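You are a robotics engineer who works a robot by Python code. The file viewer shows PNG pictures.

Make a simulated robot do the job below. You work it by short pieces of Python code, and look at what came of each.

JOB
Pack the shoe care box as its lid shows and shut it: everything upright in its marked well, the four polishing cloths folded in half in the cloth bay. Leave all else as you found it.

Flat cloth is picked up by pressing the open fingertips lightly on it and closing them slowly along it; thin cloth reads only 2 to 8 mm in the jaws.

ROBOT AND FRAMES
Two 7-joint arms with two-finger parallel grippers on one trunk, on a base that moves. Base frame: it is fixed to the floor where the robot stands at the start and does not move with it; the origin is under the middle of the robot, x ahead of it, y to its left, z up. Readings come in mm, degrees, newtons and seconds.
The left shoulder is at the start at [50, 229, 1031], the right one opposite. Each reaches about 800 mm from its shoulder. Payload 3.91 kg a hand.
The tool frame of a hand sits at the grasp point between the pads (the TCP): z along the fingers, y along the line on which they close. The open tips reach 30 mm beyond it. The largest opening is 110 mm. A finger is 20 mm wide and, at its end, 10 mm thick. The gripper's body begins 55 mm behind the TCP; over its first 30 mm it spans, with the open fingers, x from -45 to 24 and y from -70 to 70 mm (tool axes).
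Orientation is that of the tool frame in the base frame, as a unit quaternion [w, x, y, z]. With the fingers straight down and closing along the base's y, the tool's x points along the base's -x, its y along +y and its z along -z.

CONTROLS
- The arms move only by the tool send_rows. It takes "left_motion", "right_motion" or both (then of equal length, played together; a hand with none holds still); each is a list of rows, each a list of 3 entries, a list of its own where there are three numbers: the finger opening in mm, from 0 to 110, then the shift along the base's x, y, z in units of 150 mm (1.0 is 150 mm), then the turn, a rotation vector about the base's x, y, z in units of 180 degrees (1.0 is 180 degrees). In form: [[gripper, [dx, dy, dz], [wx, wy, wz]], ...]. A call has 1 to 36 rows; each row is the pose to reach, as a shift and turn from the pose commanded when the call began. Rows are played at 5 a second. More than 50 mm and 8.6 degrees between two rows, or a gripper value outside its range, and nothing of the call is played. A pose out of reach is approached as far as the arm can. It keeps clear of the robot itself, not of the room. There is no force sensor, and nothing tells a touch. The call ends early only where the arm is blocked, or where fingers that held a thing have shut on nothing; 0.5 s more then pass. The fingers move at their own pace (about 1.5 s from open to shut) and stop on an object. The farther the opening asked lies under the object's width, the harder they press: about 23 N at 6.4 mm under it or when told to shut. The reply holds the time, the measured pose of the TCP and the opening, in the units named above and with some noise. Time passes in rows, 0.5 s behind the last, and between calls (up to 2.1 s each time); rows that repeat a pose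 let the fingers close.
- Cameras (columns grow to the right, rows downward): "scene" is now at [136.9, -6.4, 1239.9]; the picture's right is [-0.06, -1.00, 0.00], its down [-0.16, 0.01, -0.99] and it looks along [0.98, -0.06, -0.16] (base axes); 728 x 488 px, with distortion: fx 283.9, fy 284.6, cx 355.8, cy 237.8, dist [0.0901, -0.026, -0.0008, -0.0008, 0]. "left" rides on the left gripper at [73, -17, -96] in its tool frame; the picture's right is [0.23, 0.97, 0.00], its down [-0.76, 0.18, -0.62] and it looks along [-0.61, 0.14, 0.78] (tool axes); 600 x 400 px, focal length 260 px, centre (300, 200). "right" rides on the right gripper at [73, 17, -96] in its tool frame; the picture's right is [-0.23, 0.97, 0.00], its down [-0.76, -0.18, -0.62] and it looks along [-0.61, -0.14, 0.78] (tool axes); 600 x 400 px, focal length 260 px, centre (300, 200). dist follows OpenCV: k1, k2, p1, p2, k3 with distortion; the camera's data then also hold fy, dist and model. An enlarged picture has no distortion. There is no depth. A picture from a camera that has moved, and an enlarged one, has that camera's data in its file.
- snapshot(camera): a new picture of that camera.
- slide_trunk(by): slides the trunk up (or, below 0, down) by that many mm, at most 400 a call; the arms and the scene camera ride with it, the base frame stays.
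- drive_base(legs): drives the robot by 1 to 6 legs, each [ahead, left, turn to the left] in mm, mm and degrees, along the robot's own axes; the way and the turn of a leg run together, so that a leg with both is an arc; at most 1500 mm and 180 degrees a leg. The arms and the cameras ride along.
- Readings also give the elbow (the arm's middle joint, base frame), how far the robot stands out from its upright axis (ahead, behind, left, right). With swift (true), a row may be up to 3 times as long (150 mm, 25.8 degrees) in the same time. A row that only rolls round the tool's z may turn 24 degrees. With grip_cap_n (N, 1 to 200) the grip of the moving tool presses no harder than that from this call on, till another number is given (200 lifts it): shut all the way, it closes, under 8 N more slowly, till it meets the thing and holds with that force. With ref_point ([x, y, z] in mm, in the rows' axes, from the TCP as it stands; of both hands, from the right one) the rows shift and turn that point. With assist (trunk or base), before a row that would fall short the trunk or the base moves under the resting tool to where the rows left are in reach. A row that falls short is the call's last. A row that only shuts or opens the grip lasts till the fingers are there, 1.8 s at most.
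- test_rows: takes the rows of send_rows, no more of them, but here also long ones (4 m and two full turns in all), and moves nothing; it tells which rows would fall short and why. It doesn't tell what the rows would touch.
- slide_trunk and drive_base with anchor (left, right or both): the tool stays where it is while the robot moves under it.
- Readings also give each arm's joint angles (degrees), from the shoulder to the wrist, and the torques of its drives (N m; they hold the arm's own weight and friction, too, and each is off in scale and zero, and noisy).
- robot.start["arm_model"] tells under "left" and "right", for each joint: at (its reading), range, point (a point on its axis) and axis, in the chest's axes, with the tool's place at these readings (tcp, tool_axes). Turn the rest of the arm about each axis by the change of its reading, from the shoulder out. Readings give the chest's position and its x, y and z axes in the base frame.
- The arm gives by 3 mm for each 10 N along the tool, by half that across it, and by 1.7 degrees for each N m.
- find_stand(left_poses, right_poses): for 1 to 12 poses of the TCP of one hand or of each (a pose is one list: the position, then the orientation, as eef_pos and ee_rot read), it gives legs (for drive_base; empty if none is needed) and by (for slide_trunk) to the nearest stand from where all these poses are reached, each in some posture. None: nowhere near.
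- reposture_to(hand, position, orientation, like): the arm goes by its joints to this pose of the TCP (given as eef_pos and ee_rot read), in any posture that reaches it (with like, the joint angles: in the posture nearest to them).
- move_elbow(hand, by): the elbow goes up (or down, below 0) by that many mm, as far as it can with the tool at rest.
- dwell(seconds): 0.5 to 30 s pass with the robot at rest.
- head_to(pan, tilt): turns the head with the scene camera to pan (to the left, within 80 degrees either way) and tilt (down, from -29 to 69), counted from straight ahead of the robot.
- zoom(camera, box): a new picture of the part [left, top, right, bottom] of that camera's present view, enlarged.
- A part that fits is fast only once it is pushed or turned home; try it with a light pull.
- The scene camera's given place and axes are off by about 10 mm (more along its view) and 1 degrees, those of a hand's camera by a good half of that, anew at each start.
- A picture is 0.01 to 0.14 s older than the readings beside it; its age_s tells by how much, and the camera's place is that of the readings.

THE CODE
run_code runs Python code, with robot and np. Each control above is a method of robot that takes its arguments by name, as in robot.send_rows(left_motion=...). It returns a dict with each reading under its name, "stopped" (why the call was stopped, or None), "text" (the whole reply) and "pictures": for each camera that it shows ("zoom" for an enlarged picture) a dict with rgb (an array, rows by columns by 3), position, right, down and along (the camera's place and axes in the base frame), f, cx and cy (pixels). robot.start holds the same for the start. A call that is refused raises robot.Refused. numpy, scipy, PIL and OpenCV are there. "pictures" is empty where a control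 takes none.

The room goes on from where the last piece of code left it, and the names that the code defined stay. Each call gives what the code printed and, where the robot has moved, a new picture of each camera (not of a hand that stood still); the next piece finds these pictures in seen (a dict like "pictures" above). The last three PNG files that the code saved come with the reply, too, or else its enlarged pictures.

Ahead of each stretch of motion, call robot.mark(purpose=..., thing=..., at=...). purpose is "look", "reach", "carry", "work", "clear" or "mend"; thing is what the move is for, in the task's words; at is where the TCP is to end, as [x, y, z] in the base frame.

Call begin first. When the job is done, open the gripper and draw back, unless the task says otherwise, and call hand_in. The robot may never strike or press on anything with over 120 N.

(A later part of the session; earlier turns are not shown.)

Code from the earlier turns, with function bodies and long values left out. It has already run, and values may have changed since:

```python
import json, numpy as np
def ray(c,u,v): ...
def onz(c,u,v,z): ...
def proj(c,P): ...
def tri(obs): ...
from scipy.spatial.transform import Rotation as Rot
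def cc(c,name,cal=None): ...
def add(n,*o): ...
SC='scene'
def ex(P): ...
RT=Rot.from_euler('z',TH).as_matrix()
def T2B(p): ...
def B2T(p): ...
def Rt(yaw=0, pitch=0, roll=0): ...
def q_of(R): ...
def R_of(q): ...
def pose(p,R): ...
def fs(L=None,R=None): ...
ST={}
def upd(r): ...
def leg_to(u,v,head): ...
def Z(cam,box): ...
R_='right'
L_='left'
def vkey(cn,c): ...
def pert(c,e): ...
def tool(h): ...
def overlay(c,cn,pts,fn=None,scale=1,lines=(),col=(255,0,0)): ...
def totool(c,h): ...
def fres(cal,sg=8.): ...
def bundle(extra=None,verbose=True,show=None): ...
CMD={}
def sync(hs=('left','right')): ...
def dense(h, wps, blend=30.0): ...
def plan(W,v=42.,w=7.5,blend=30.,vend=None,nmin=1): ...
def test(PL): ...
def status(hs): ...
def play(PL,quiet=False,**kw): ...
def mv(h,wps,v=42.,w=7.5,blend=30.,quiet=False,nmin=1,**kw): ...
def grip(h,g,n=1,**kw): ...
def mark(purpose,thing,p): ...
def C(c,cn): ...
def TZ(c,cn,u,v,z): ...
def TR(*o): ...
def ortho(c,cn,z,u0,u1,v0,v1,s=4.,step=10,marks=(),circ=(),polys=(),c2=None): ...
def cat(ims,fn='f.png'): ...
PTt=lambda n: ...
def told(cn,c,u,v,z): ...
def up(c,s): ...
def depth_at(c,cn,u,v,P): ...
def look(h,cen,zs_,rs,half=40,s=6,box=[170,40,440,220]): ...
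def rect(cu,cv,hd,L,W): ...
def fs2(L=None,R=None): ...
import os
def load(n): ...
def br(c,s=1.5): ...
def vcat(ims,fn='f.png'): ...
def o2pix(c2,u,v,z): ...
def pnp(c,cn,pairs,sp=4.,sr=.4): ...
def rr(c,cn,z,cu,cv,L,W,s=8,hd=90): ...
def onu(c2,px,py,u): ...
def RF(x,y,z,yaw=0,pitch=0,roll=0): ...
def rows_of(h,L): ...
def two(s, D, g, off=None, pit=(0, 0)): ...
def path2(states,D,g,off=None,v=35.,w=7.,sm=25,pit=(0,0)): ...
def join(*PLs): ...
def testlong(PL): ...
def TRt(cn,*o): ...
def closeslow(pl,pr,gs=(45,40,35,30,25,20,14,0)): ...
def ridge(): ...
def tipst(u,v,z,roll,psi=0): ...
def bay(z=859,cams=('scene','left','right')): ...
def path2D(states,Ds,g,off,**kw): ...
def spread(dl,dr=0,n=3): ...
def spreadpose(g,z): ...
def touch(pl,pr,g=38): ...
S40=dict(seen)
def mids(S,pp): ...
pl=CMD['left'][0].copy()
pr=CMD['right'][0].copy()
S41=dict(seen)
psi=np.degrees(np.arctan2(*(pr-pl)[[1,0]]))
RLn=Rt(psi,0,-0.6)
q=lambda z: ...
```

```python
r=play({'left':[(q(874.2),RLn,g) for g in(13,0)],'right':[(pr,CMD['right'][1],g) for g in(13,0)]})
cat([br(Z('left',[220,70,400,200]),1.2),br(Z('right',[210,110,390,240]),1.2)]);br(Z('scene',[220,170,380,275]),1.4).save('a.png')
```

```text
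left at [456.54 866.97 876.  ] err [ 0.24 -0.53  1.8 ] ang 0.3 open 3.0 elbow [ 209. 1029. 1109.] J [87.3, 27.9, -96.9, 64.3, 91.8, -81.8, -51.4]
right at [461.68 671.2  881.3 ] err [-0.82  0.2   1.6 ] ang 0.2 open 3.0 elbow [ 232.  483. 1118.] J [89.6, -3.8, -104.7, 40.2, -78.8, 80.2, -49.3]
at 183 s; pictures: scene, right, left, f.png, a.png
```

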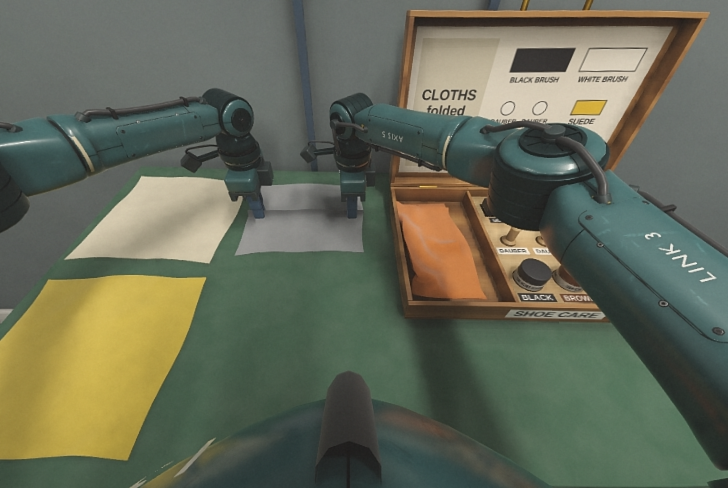

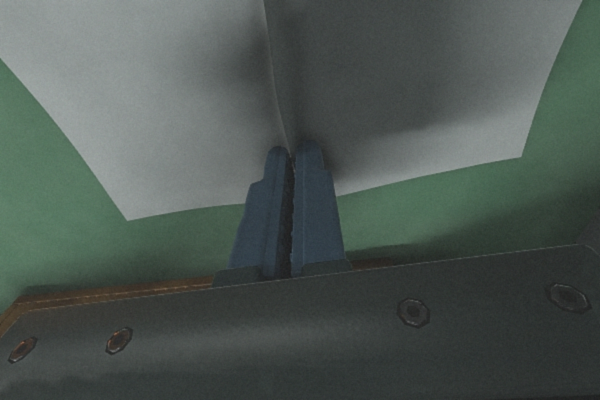

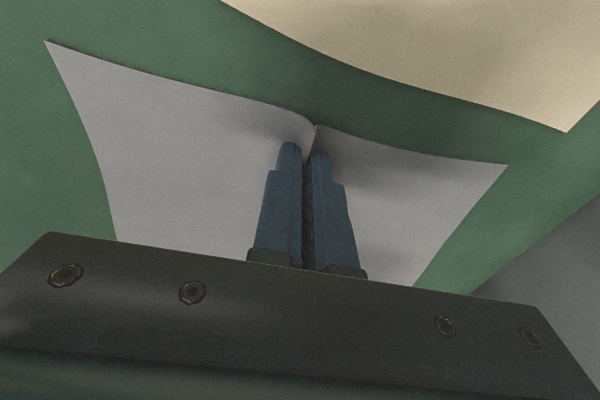

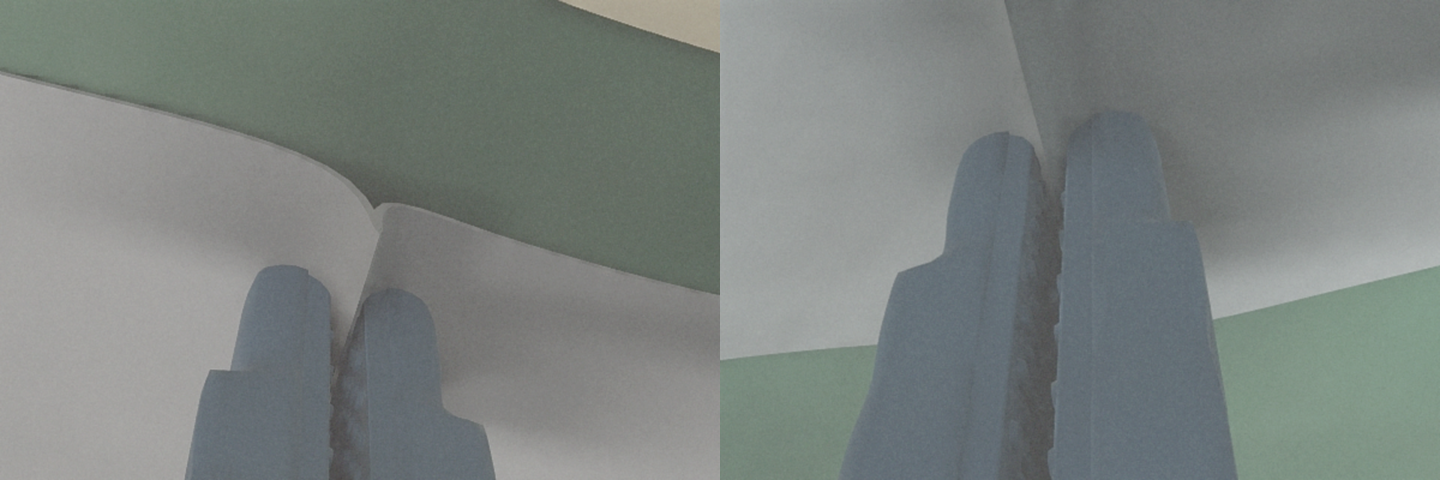

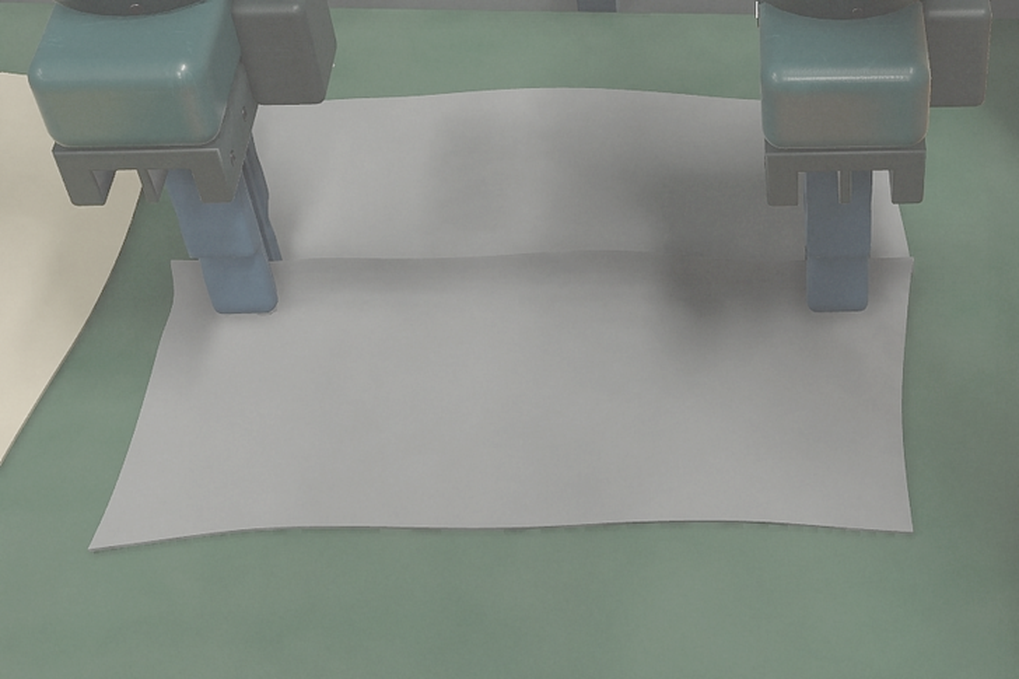

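```python
s0,D,off=ridge();print(s0,D,off);off={'left':np.array([0,0,-2.3]),'right':np.array([0,2,2.3])}
s1=list(s0);s1[2]=1010
hang=tipst(361,562,1018,-10)
PL=path2([s0,s1,[385,745,1060,-62,0],[361,640,1066,0,-10],hang],D+1,0,off,v=30,w=6.5,sm=40);print(len(PL['left']),test(PL))
mark('carry','grey cloth',[459,452,905])
r=play(PL);D+=1
a=Z('scene',[370,130,560,320]);up(a,1.3).save('a.png')
```

```text
[np.float64(459.1093149905207), np.float64(769.0881626243736), np.float64(878.65), np.float64(-88.49374404488218), 0.0] 195.83794320815377 {'left': array([ 0.  ,  0.  , -2.65]), 'right': array([0.  , 0.  , 2.65])}
23 every row is in reach
left at [ 262.18  566.4  1044.7 ] err [-0.4  -0.81 -0.54] ang 0.3 open 2.7 elbow [ 215.  896. 1234.] J [111.1, 2.8, -93.7, 88.2, 112.3, -78.2, 84.2]
right at [ 459.05  569.66 1049.3 ] err [-0.37  0.45 -0.54] ang 0.1 open 2.7 elbow [ 221.  420. 1209.] J [106.6, 7.9, -100.9, 50.3, -79.7, 100.6, -139.7]
at 189 s; pictures: scene, right, left, a.png
```

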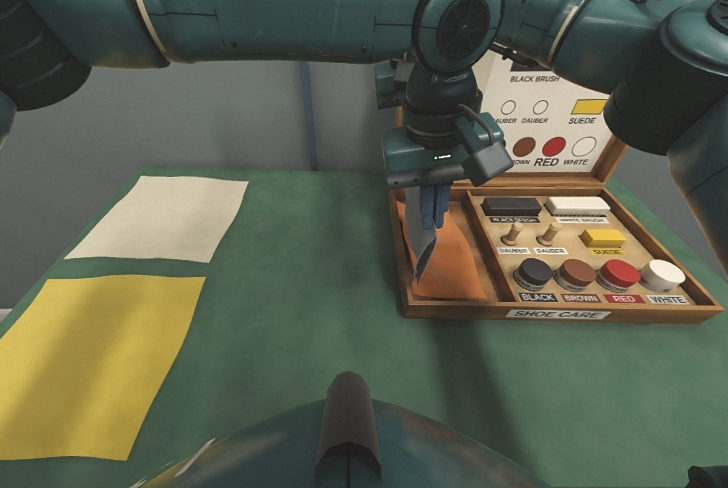

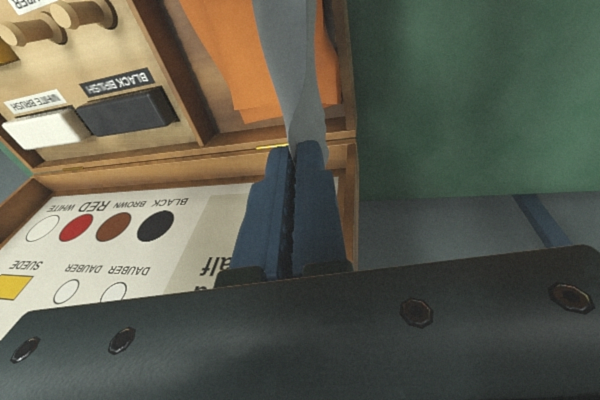

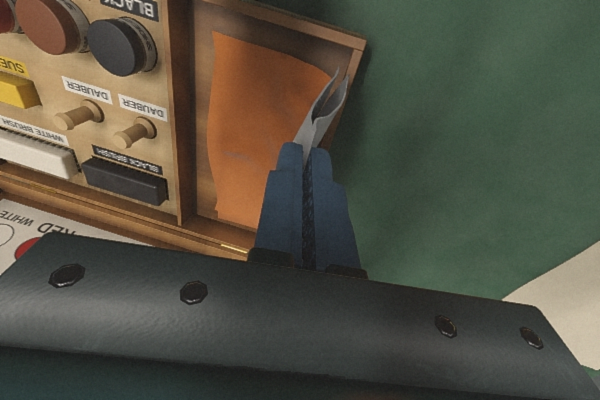

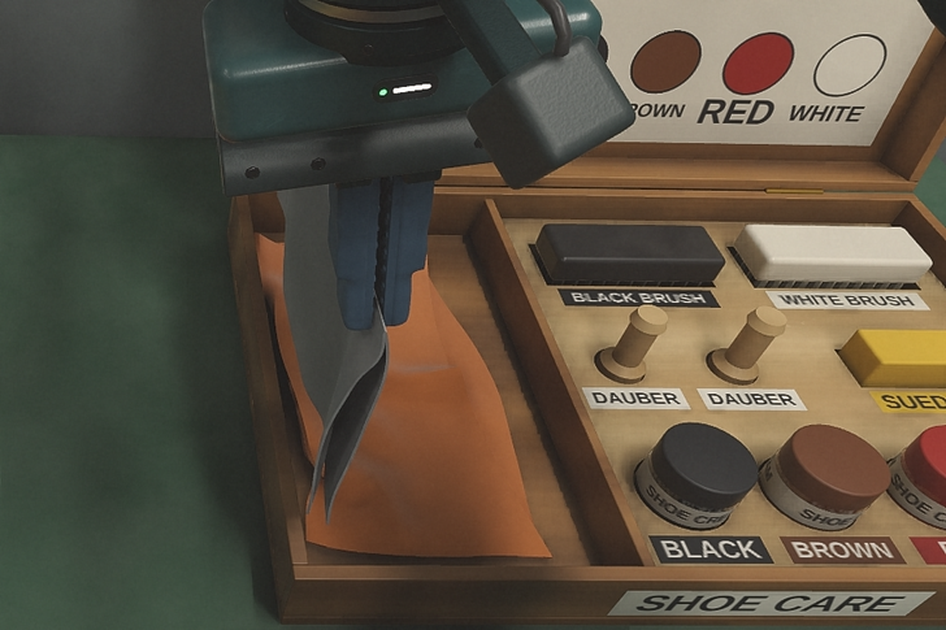

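```python
S42=dict(seen);b=Z('left',[270,45,390,125]);br(b,1.5).save('b.png')
print(TR((SC,a,307/1.3,514/1.3),(L_,S42['left'],339,68)),TR((SC,a,328/1.3,525/1.3),(L_,S42['left'],348,69)))
print(TR((SC,a,307/1.3,514/1.3),(L_,S42['left'],348,69)),TR((SC,a,328/1.3,525/1.3),(L_,S42['left'],339,68)))
```

```text
(array([235.03, 569.18, 908.17]), [5.1, 5.1]) (array([228.49, 569.14, 915.92]), [2.9, 2.9])
(array([231.4 , 573.57, 915.63]), [2.4, 2.4]) (array([232.65, 564.47, 906.91]), [0.3, 0.3])
at 189 s; pictures: b.png
```

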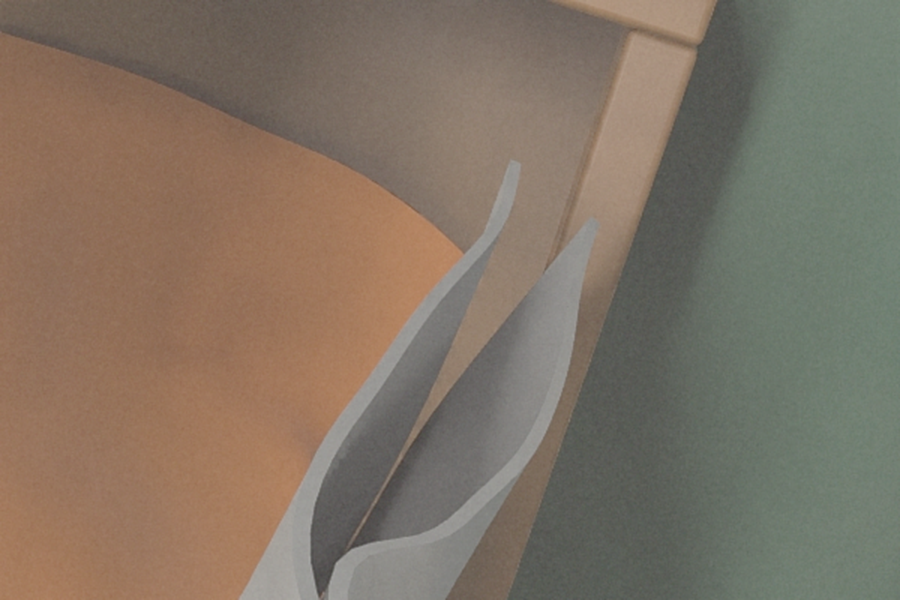

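```python
UC=365
sts=[hang,tipst(UC,551,987,-10),tipst(UC,503,932,-10),tipst(UC,456,878,-10)]
PL=path2(sts,D,0,off,v=18,w=5,sm=14);print(len(PL['left']),test(PL))
mark('work','lay the grey cloth folded into the bay',PL['right'][-1][0])
r=play(PL)
a=bay(863)
```

```text
12 every row is in reach
left at [266.34 461.33 904.8 ] err [-0.24  0.12 -0.44] ang 0.2 open 2.7 elbow [ 211.  785. 1149.] J [95.9, -18.5, -103.6, 66.3, 102.8, -68.4, 82.9]
right at [462.62 463.3  909.1 ] err [-0.8   0.09 -0.74] ang 0.2 open 2.7 elbow [ 214.  335. 1149.] J [96.1, 23.8, -107.9, 62.7, -85.9, 85.0, -142.0]
at 192 s; pictures: scene, right, left, c.png, a.png
```

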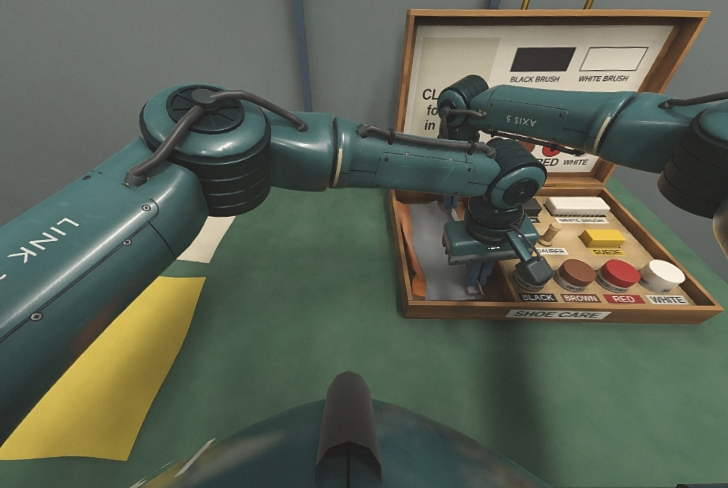

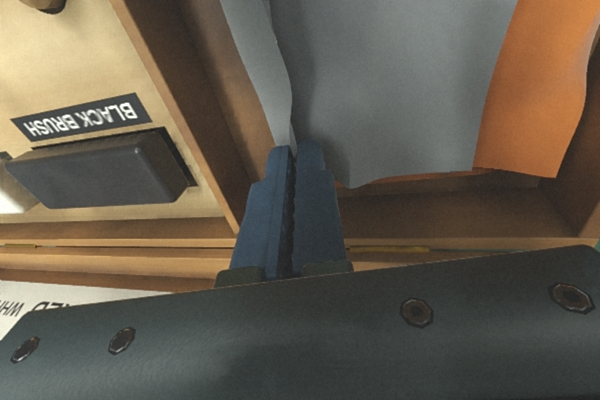

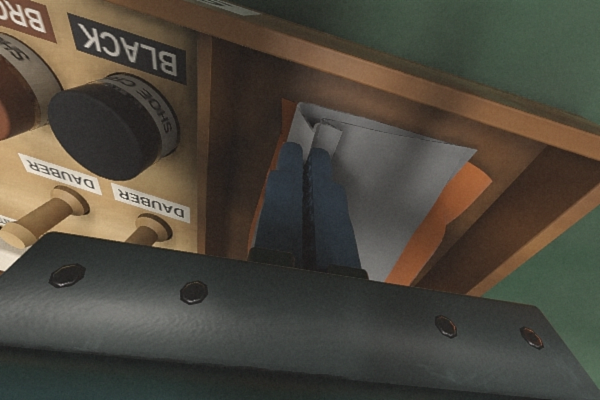

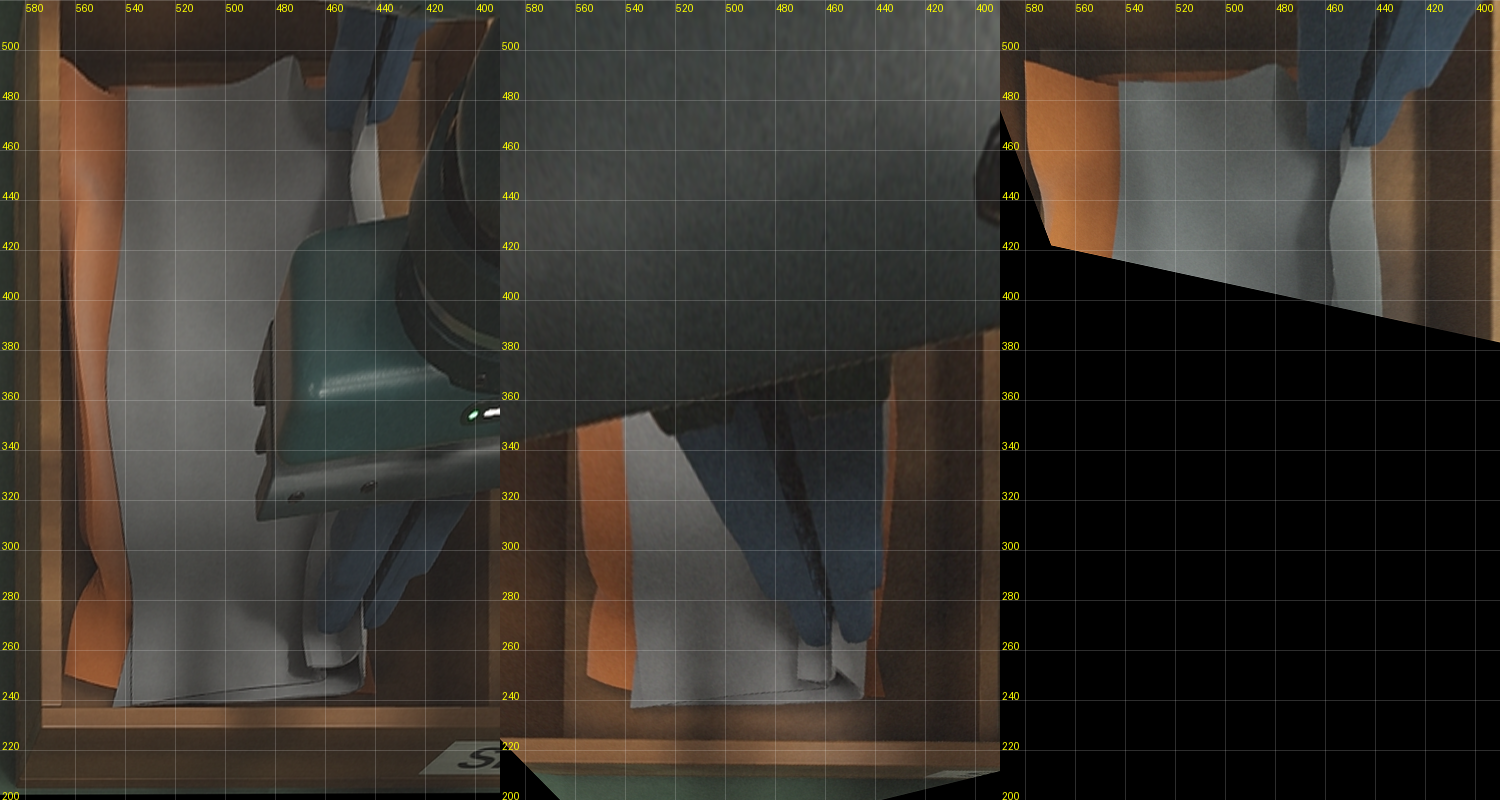

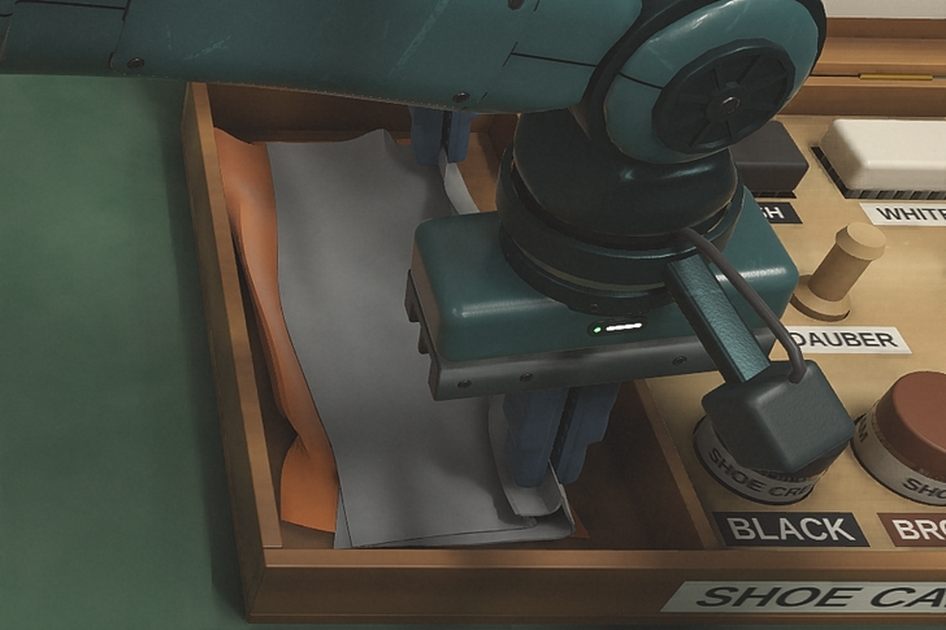

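```python
def release(sgn,push=12):
    play({h:[(CMD[h][0],CMD[h][1],16)] for h in('left','right')},quiet=True)
    return {h:[(CMD[h][0]+[0,sgn*push,6],CMD[h][1],16),(CMD[h][0]+[0,sgn*(push+4),25],CMD[h][1],16),(CMD[h][0]+[0,sgn*(push+4),55],CMD[h][1],16)] for h in('left','right')}
mark('clear','grey cloth',CMD['right'][0]+[0,-15,55])
PLr=release(-1,10);c0={h:list(CMD[h]) for h in CMD}
for h in PLr: CMD[h]=list(PLr[h][-1])
PL2=plan({'left':[([262,520,1010],Rt(-5,0,-8),25),([220,770,1010],Rt(-45),40),([166,981,1000],Rt(-90),42)],
          'right':[([450,480,1010],Rt(-5,0,-8),25),([370,640,1010],Rt(-45),40),([166,778,1000],Rt(-90),42)]})
CMD.update(c0);PL=join(PLr,PL2);print(len(PL['left']),test(PL))
```

```text
20 every row is in reach
at 192 s; pictures: scene, right, left
```

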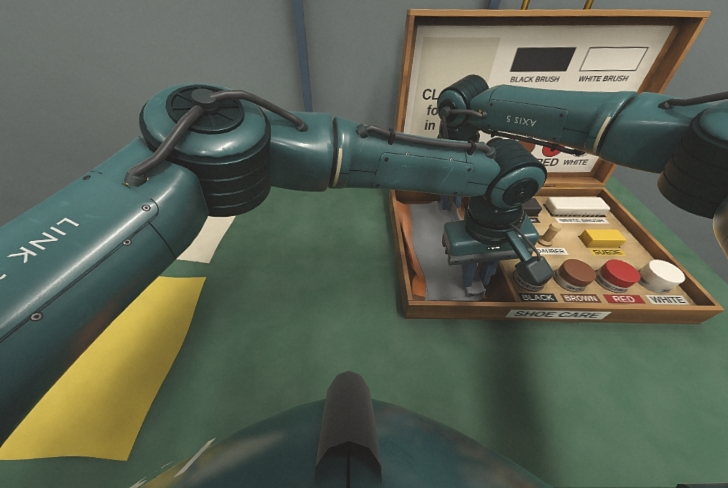

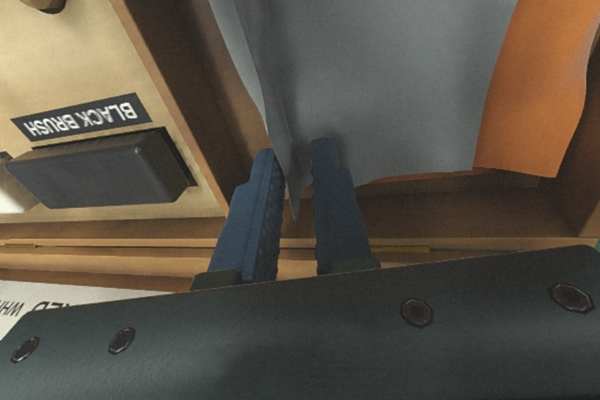

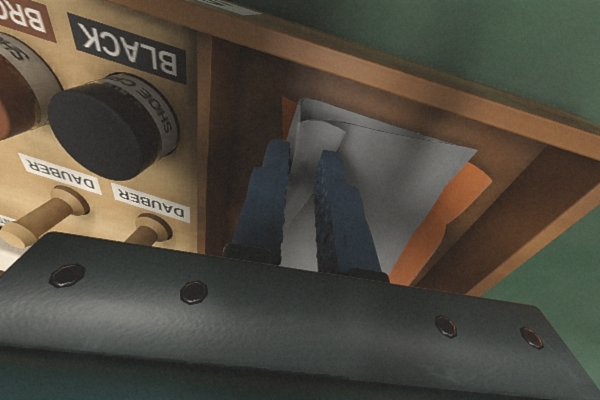

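```python
r=play({h:PL[h][:3] for h in PL},quiet=True) if False else None
mark('reach','yellow cloth',[166,945,882])
r=play(PL)
a=Z('scene',[380,170,540,320]);cat([ortho(a,SC,864,200,520,390,590,2.5,step=20),br(a,1.3)],'a.png')
```

```text
left at [165.85 980.97 999.5 ] err [-0.15 -0.03 -0.5 ] ang 0.2 open 41.7 elbow [ -24. 1208. 1139.] J [106.9, 84.0, -91.7, 136.8, 102.3, -99.1, -35.9]
right at [165.71 778.05 999.5 ] err [-0.29  0.05 -0.5 ] ang 0.3 open 42.6 elbow [ 201.  488. 1258.] J [116.3, -4.5, -98.8, 101.3, -65.5, 75.3, 10.6]
at 197 s; pictures: scene, right, left, a.png
```

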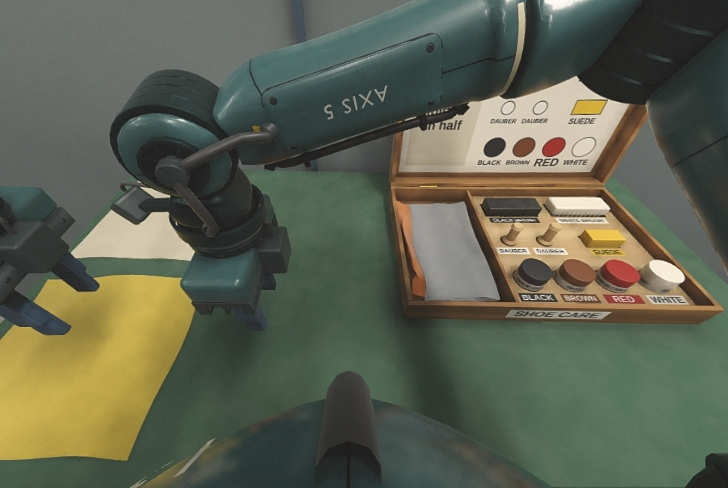

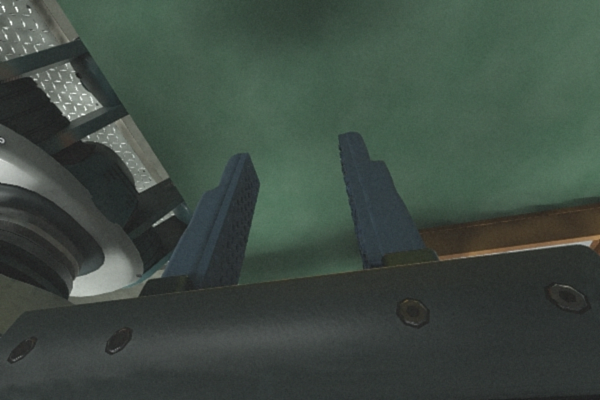

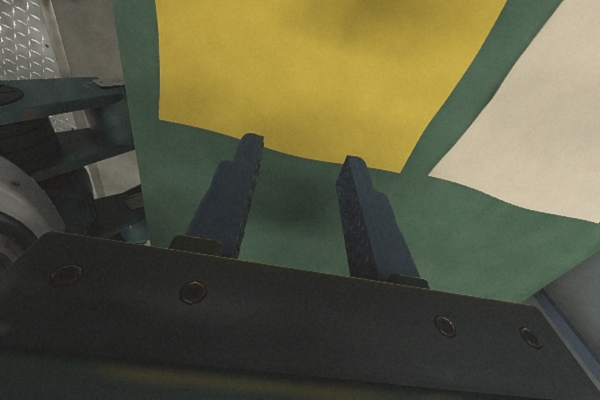

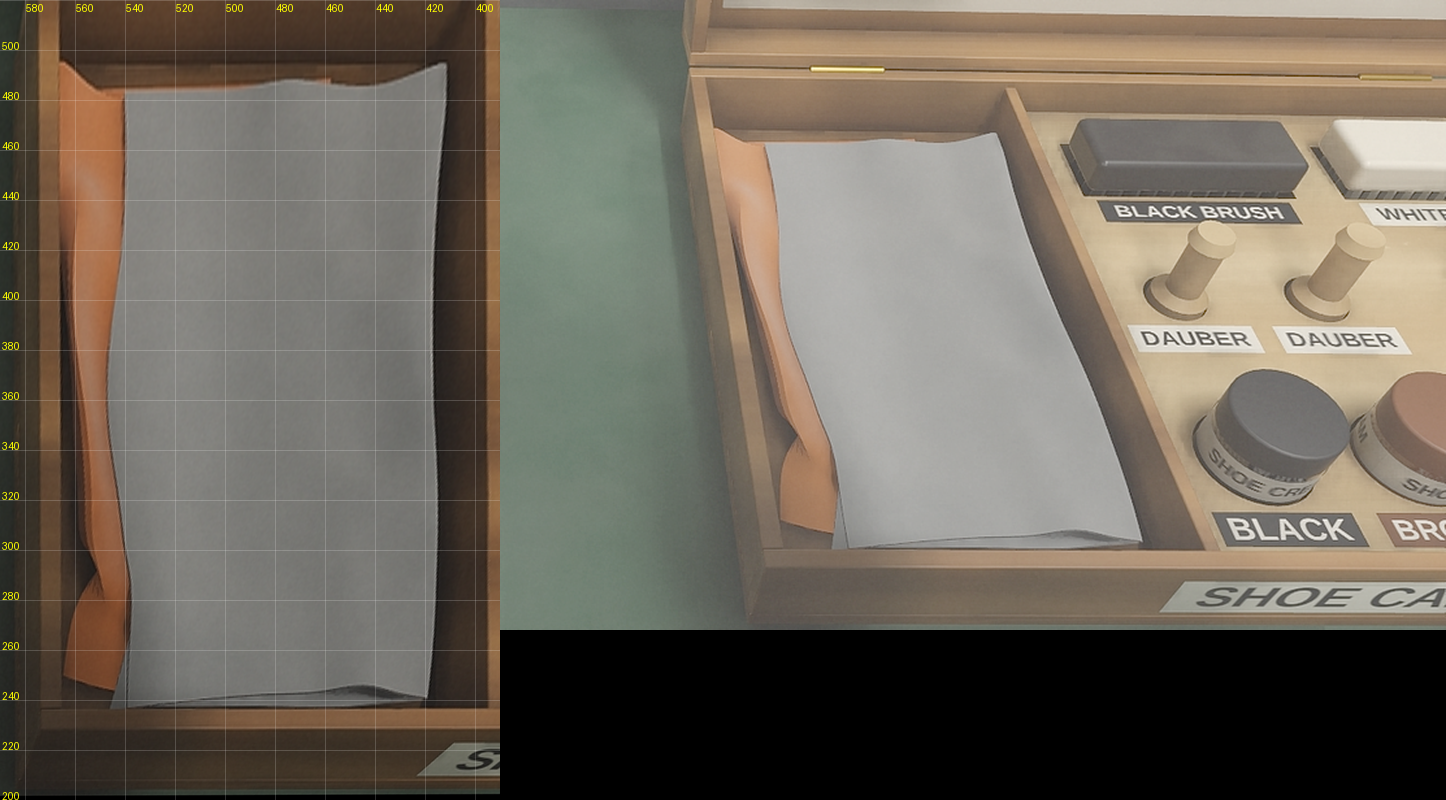

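```python
def drive(u,v,h=0,**kw):
    cp=B2T(ST['chest position']);ax=RT.T@np.array(ST['chest axes'][0]);h0=np.degrees(np.arctan2(ax[1],ax[0]))
    d=Rot.from_euler('z',-h0,degrees=True).apply([u-cp[0],v-cp[1],0])[:2];t=np.radians(h-h0)
    V=np.eye(2) if abs(t)<1e-4 else np.array([[np.sin(t),-(1-np.cos(t))],[1-np.cos(t),np.sin(t)]])/t
    a=np.linalg.solve(V,d);r=upd(robot.drive_base(legs=[[float(a[0]),float(a[1]),float(np.degrees(t))]],**kw));sync()
    ax=RT.T@np.array(ST['chest axes'][0]);print(r['stopped'],'base',B2T(ST['chest position']),np.degrees(np.arctan2(ax[1],ax[0])));status(['left','right']);return r
r=drive(-127,840,0)
P={h:r['pictures'][h] if h in r['pictures'] else robot.snapshot(camera=h)['pictures'][h] for h in('left','right','scene')}
cat([ortho(P['left'],L_,849,20,320,900,1200,2,step=20,c2=cc(P['left'],L_)),ortho(P['right'],R_,852.5,20,320,900,1200,2,step=20,c2=cc(P['right'],R_)),ortho(P['scene'],SC,852,20,320,900,1200,2,step=20)],'b.png')
```

```text
None base [-127.08  839.16 1124.1 ] -0.07118888524709634
left at [ 164.1  1147.05  999.6 ] err [0. 0. 0.] ang 0.0 open 41.7 elbow [ -26. 1374. 1139.] J [106.9, 84.0, -91.7, 136.8, 102.3, -99.0, -35.9]
right at [164.03 944.26 999.6 ] err [0. 0. 0.] ang 0.0 open 42.6 elbow [ 200.  654. 1257.] J [116.2, -4.5, -98.7, 101.3, -65.5, 75.3, 10.5]
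at 199 s; pictures: scene, right, left, b.png
```

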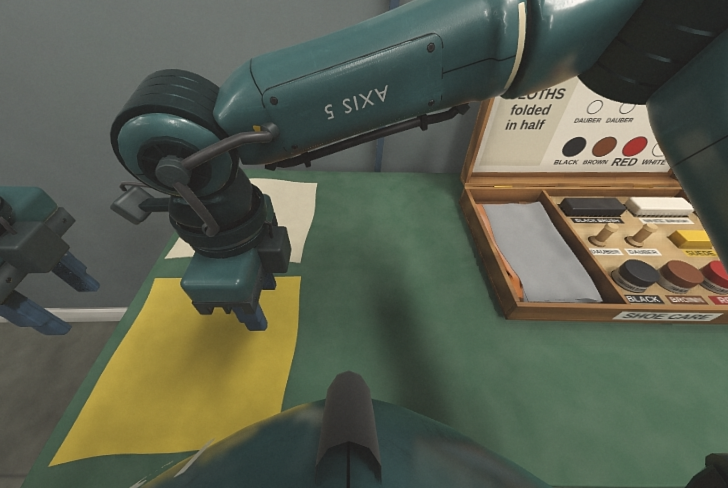

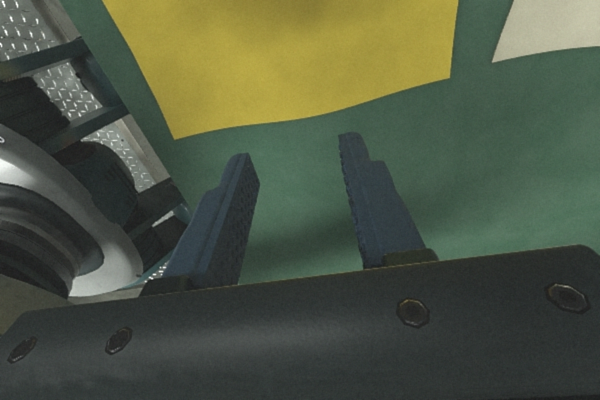

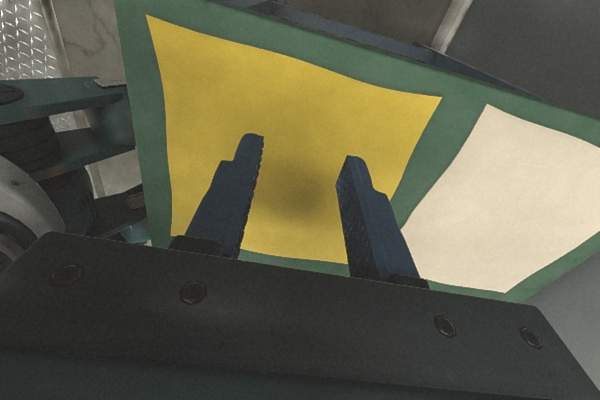

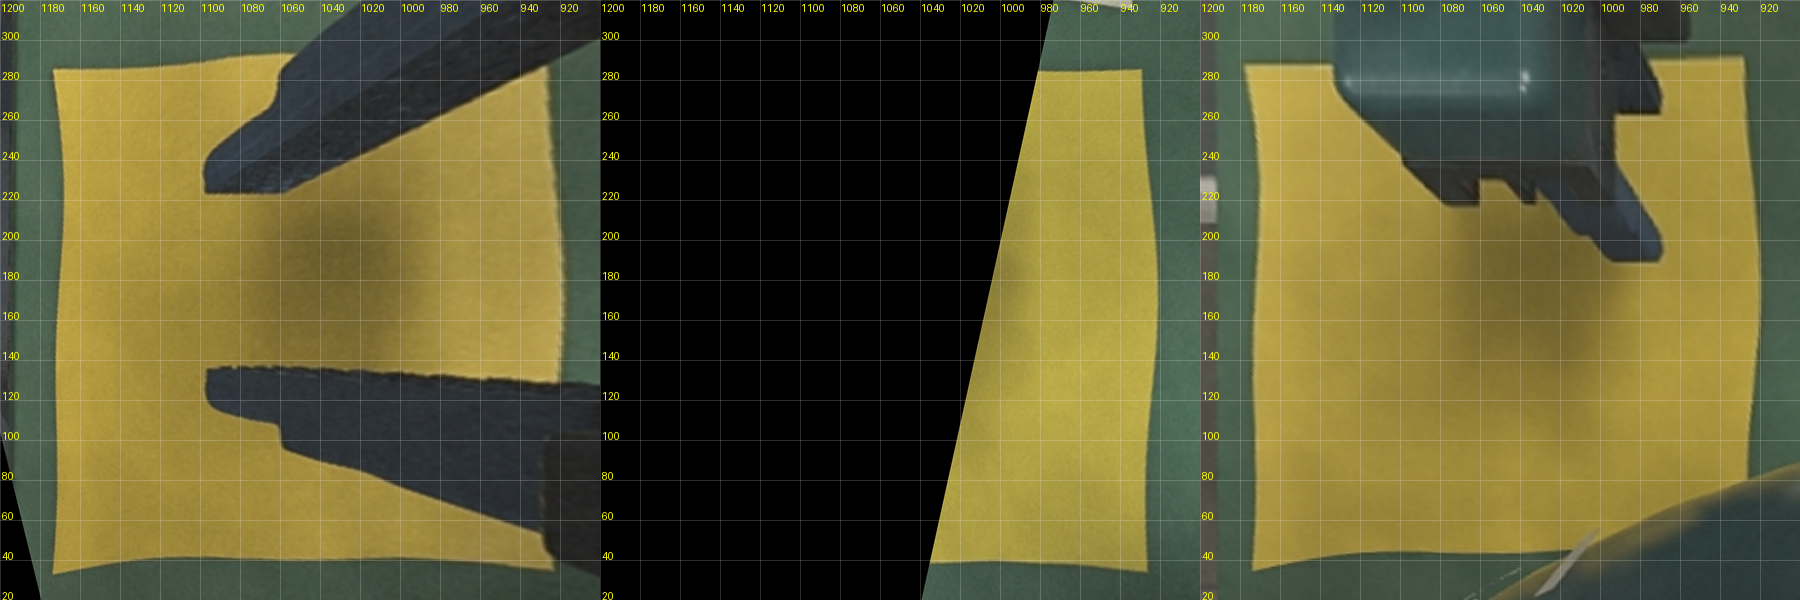

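```python
def touch(pl,pr,g=40,rl=-0.4):
    d=np.array(pr)-np.array(pl);psi=np.degrees(np.arctan2(d[1],d[0]));R={'left':Rt(psi,0,rl),'right':Rt(psi)}
    W={'left':np.array(pl,float),'right':np.array(pr,float)}
    PLd=plan({h:[(W[h]+[0,0,24],R[h],g)] for h in W})
    for h in W: PLd[h]=PLd[h][:-1]+[(W[h]+[0,0,24*(1-f)],R[h],g) for f in(0.1,.55,.85,1)]
    print(test(PLd));return play(PLd)
r=touch([161,1147.5,875.9],[160.3,945.5,880])
```

```text
every row is in reach
left at [ 159.78 1147.38  878.4 ] err [-1.22 -0.12  2.5 ] ang 0.2 open 39.9 elbow [ -28. 1375. 1119.] J [89.0, 84.5, -102.7, 137.7, 80.0, -81.3, -36.2]
right at [160.29 945.16 882.  ] err [-0.01 -0.34  2.  ] ang 0.2 open 39.6 elbow [ 216.  679. 1200.] J [105.8, -9.4, -111.4, 102.0, -78.1, 63.8, 15.7]
at 201 s; pictures: scene, right, left
```

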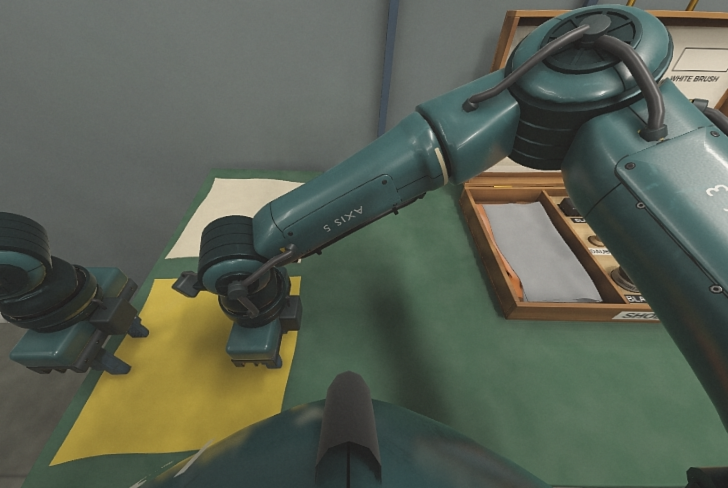

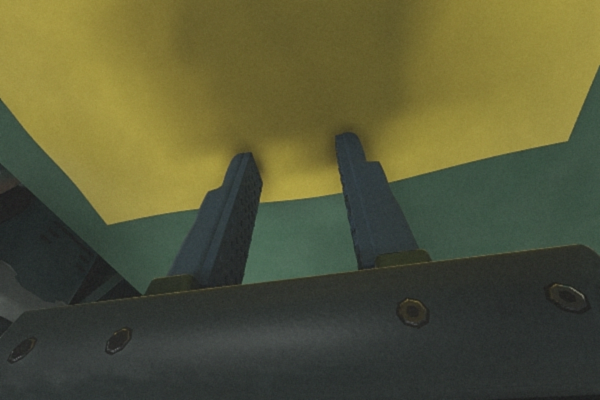

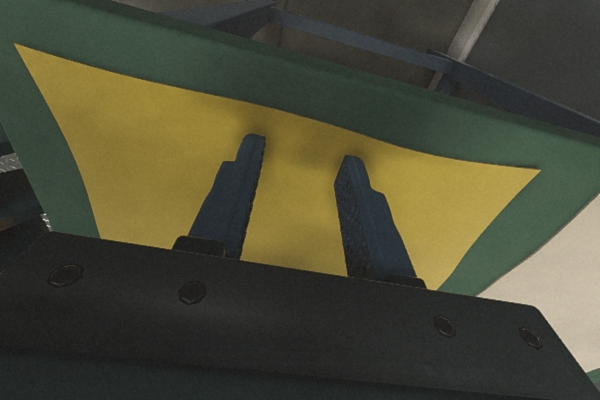

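```python
mids(seen,{'left':[(15,43),(540,170)],'right':[(107,225),(569,140)]})
mark('work','pinch the yellow cloth along its middle',CMD['right'][0])
def closeto(gs,dz=0):
    return play({h:[(CMD[h][0]+[0,0,dz],CMD[h][1],g) for g in gs] for h in('left','right')})
r=closeto((33,26,19))
cat([br(Z('left',[220,70,400,200]),1.2),br(Z('right',[210,110,390,240]),1.2)])
```

```text
left mid [ 158.39 1172.76  848.4 ] len 252.08522165971553 tcp [ 159.78 1147.38  878.4 ]
right mid [160.13 927.21 852.  ] len 252.3706915865541 tcp [160.29 945.16 882.  ]
STOPPED stopped in row 2 (left hand): the held thing left the tool; the commanded pose is now the measured one
time: 202.9
left_eef_pos: [881.7, 811.4, 878.7]
left_ee_rot: [-0.003, 0.791, 0.611, -0.003]
left_opening: 24.9
left_joint angles: [89.0, 84.4, -102.5, 137.5, 80.4, -81.3, -36.3]
left_joint torques: [4.94, -0.19, 4.54, 0.85, 0.24, 0.11, 0.1]
left_elbow: [756.2, 1079.0, 1118.9]
right_eef_pos: [830.1, 616.3, 882.3]
right_ee_rot: [-0.004, 0.791, 0.612, -0.001]
right_opening: 27.0
right_joint angles: [105.8, -9.3, -111.2, 102.2, -78.0, 63.8, 15.7]
right_joint torques: [10.55, 1.97, 5.2, -0.43, -0.04, -0.09, -0.02]
right_elbow: [818.0, 344.1, 1200.0]
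left joints allow a turn about the tool's z of: [130.0, -200.0]
right joints allow a turn about the tool's z of: [160.0, -190.0]
trunk travel left (down, up): [-344.0, 159.0]
robot x, y, heading: [527.5, 586.4, -14.4]
stands out: [410.0, 300.0, 600.0, 300.0]
chest position: [525.4, 584.8, 1124.1]
chest axes: [[0.9682, -0.25, 0.0003], [0.25, 0.9682, 0.0002], [-0.0003, -0.0001, 1.0]]
head pan, tilt: [0.0, 48.1]
stopped in row 2 (left hand): the held thing left the tool; the commanded pose is now the measured one
left at [ 161.5 1147.1  878.7] err [ 0.5 -0.4  2.8] ang 0.1 open 24.9 elbow [ -27. 1375. 1119.] J [89.0, 84.4, -102.5, 137.5, 80.4, -81.3, -36.3]
right at [160.04 945.3  882.3 ] err [-0.26 -0.2   2.3 ] ang 0.5 open 27.0 elbow [ 216.  679. 1200.] J [105.8, -9.3, -111.2, 102.2, -78.0, 63.8, 15.7]
Traceback (most recent call last):
  File "code99", line 6, in <module>
    r=closeto((33,26,19))
  File "code99", line 5, in closeto
    return play({h:[(CMD[h][0]+[0,0,dz],CMD[h][1],g) for g in gs] for h in('left','right')})
  File "code16", line 55, in play
    print('STOPPED',r['stopped']);print(r['text']);status(PL);sync(list(PL));raise RuntimeError('stopped')
                                                                             ^^^^^^^^^^^^^^^^^^^^^^^^^^^^^
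RuntimeError: stopped
at 203 s; pictures: scene, right, left
```

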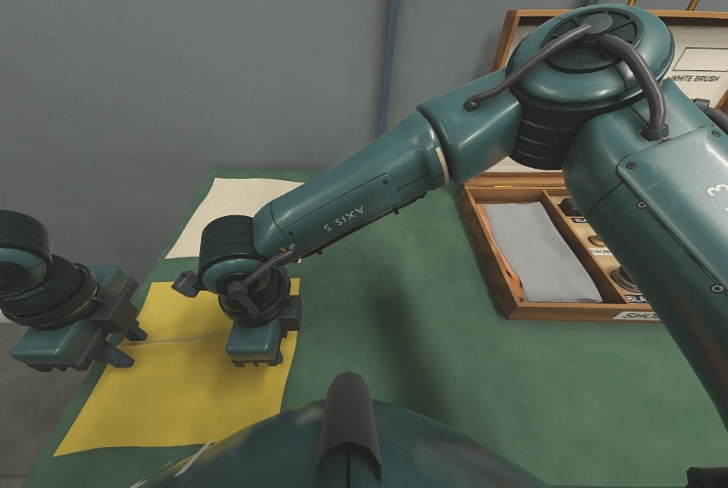

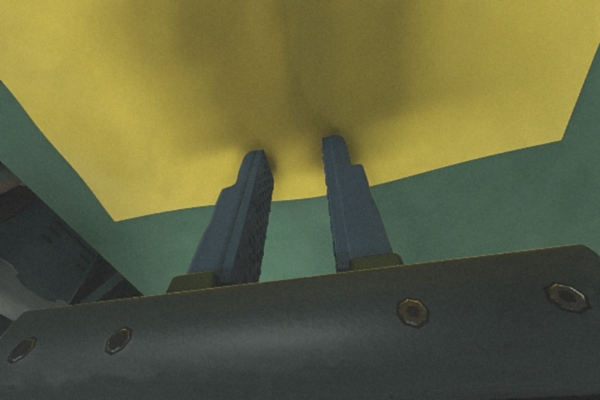

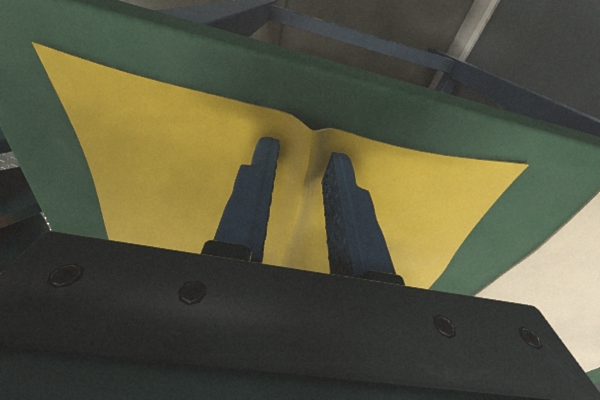

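```python
S51=dict(seen)
for h in('left','right'): CMD[h][2]=26
mids(S51,{'left':[(32,41),(528,165)],'right':[(115,221),(562,140)]})
S50={h:load(sorted(f for f in os.listdir('pics') if f.endswith(h+'.json'))[0][:-5]) for h in('left','right')}
cat([br(Z('left',[220,70,400,200]),1.2),br(Z('right',[210,110,390,240]),1.2)]);br(Z('scene',[40,260,320,470]),1.4).save('a.png')
print(told(R_,S51['right'],115,221,852.3),told(R_,S51['right'],562,140,852.3))
```

```text
left mid [ 159.21 1174.14  848.7 ] len 235.72115226696093 tcp [ 161.5 1147.1  878.7]
right mid [161.86 928.71 852.3 ] len 242.00087452122793 tcp [160.04 945.3  882.3 ]
[ 40.88 926.64 852.3 ] [282.85 930.79 852.3 ]
at 203 s; pictures: f.png, a.png
```

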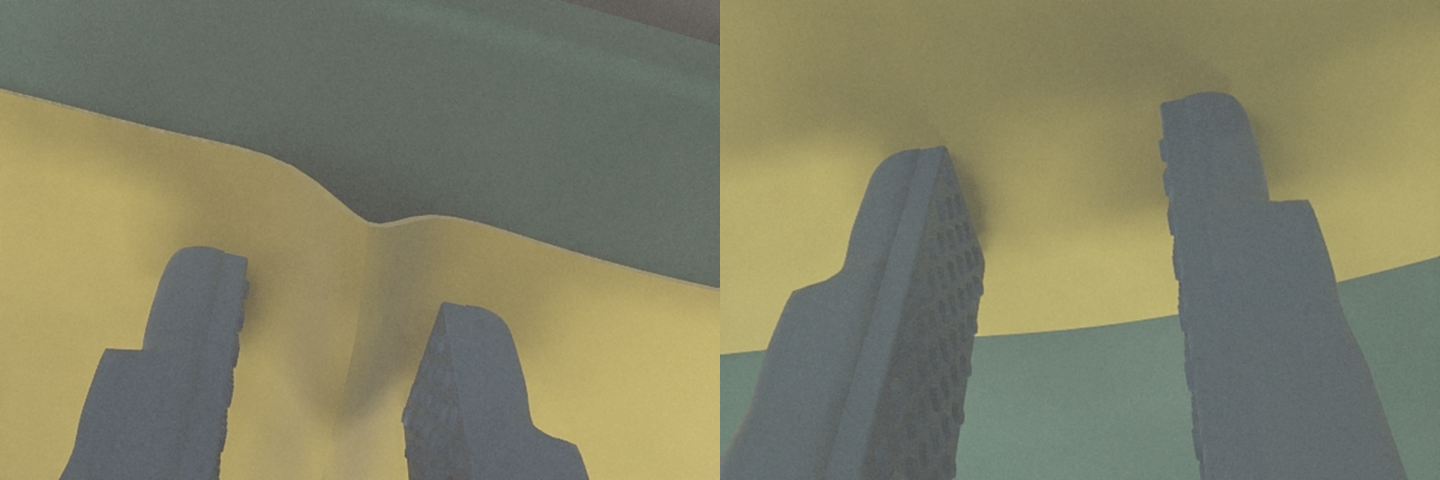

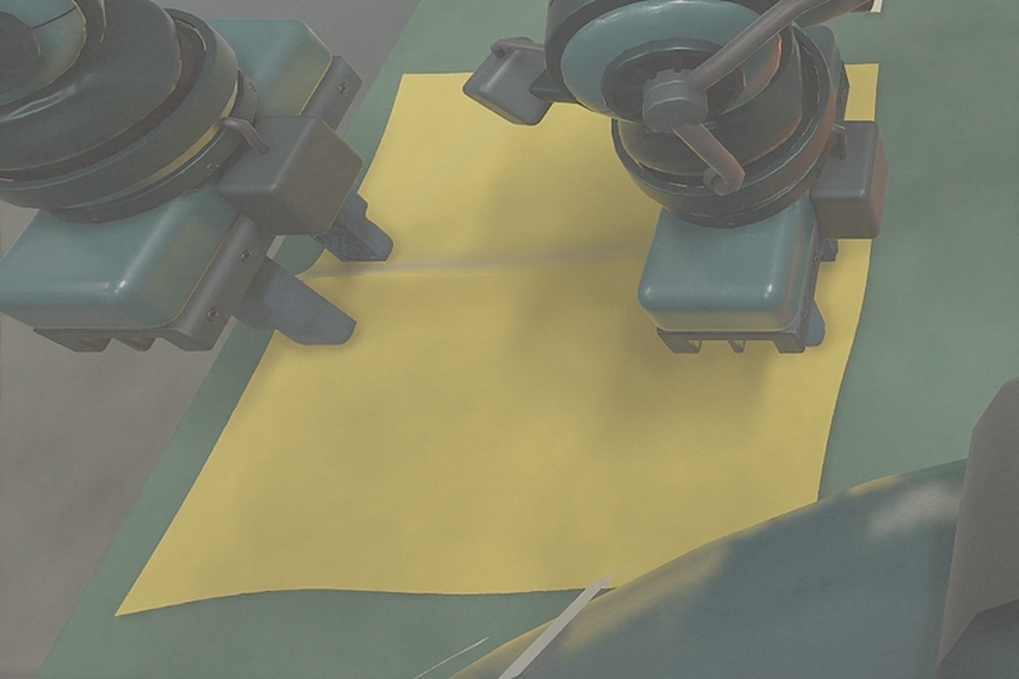

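```python
for h in('left','right'): CMD[h][0]=CMD[h][0]+[0,0,-1.7]
try: r=closeto((26,20,14))
except RuntimeError: pass
cat([br(Z('left',[220,70,400,200]),1.2),br(Z('right',[210,110,390,240]),1.2)])
```

```text
left at [ 161.74 1146.96  878.6 ] err [ 0.24 -0.14  1.6 ] ang 0.2 open 14.1 elbow [ -26. 1374. 1119.] J [89.0, 84.3, -102.5, 137.4, 80.3, -81.4, -36.1]
right at [159.51 944.96 882.1 ] err [-0.53 -0.34  1.5 ] ang 0.0 open 11.7 elbow [ 216.  679. 1200.] J [105.8, -9.3, -111.3, 102.3, -78.1, 63.7, 15.8]
at 204 s; pictures: scene, right, left, f.png
```

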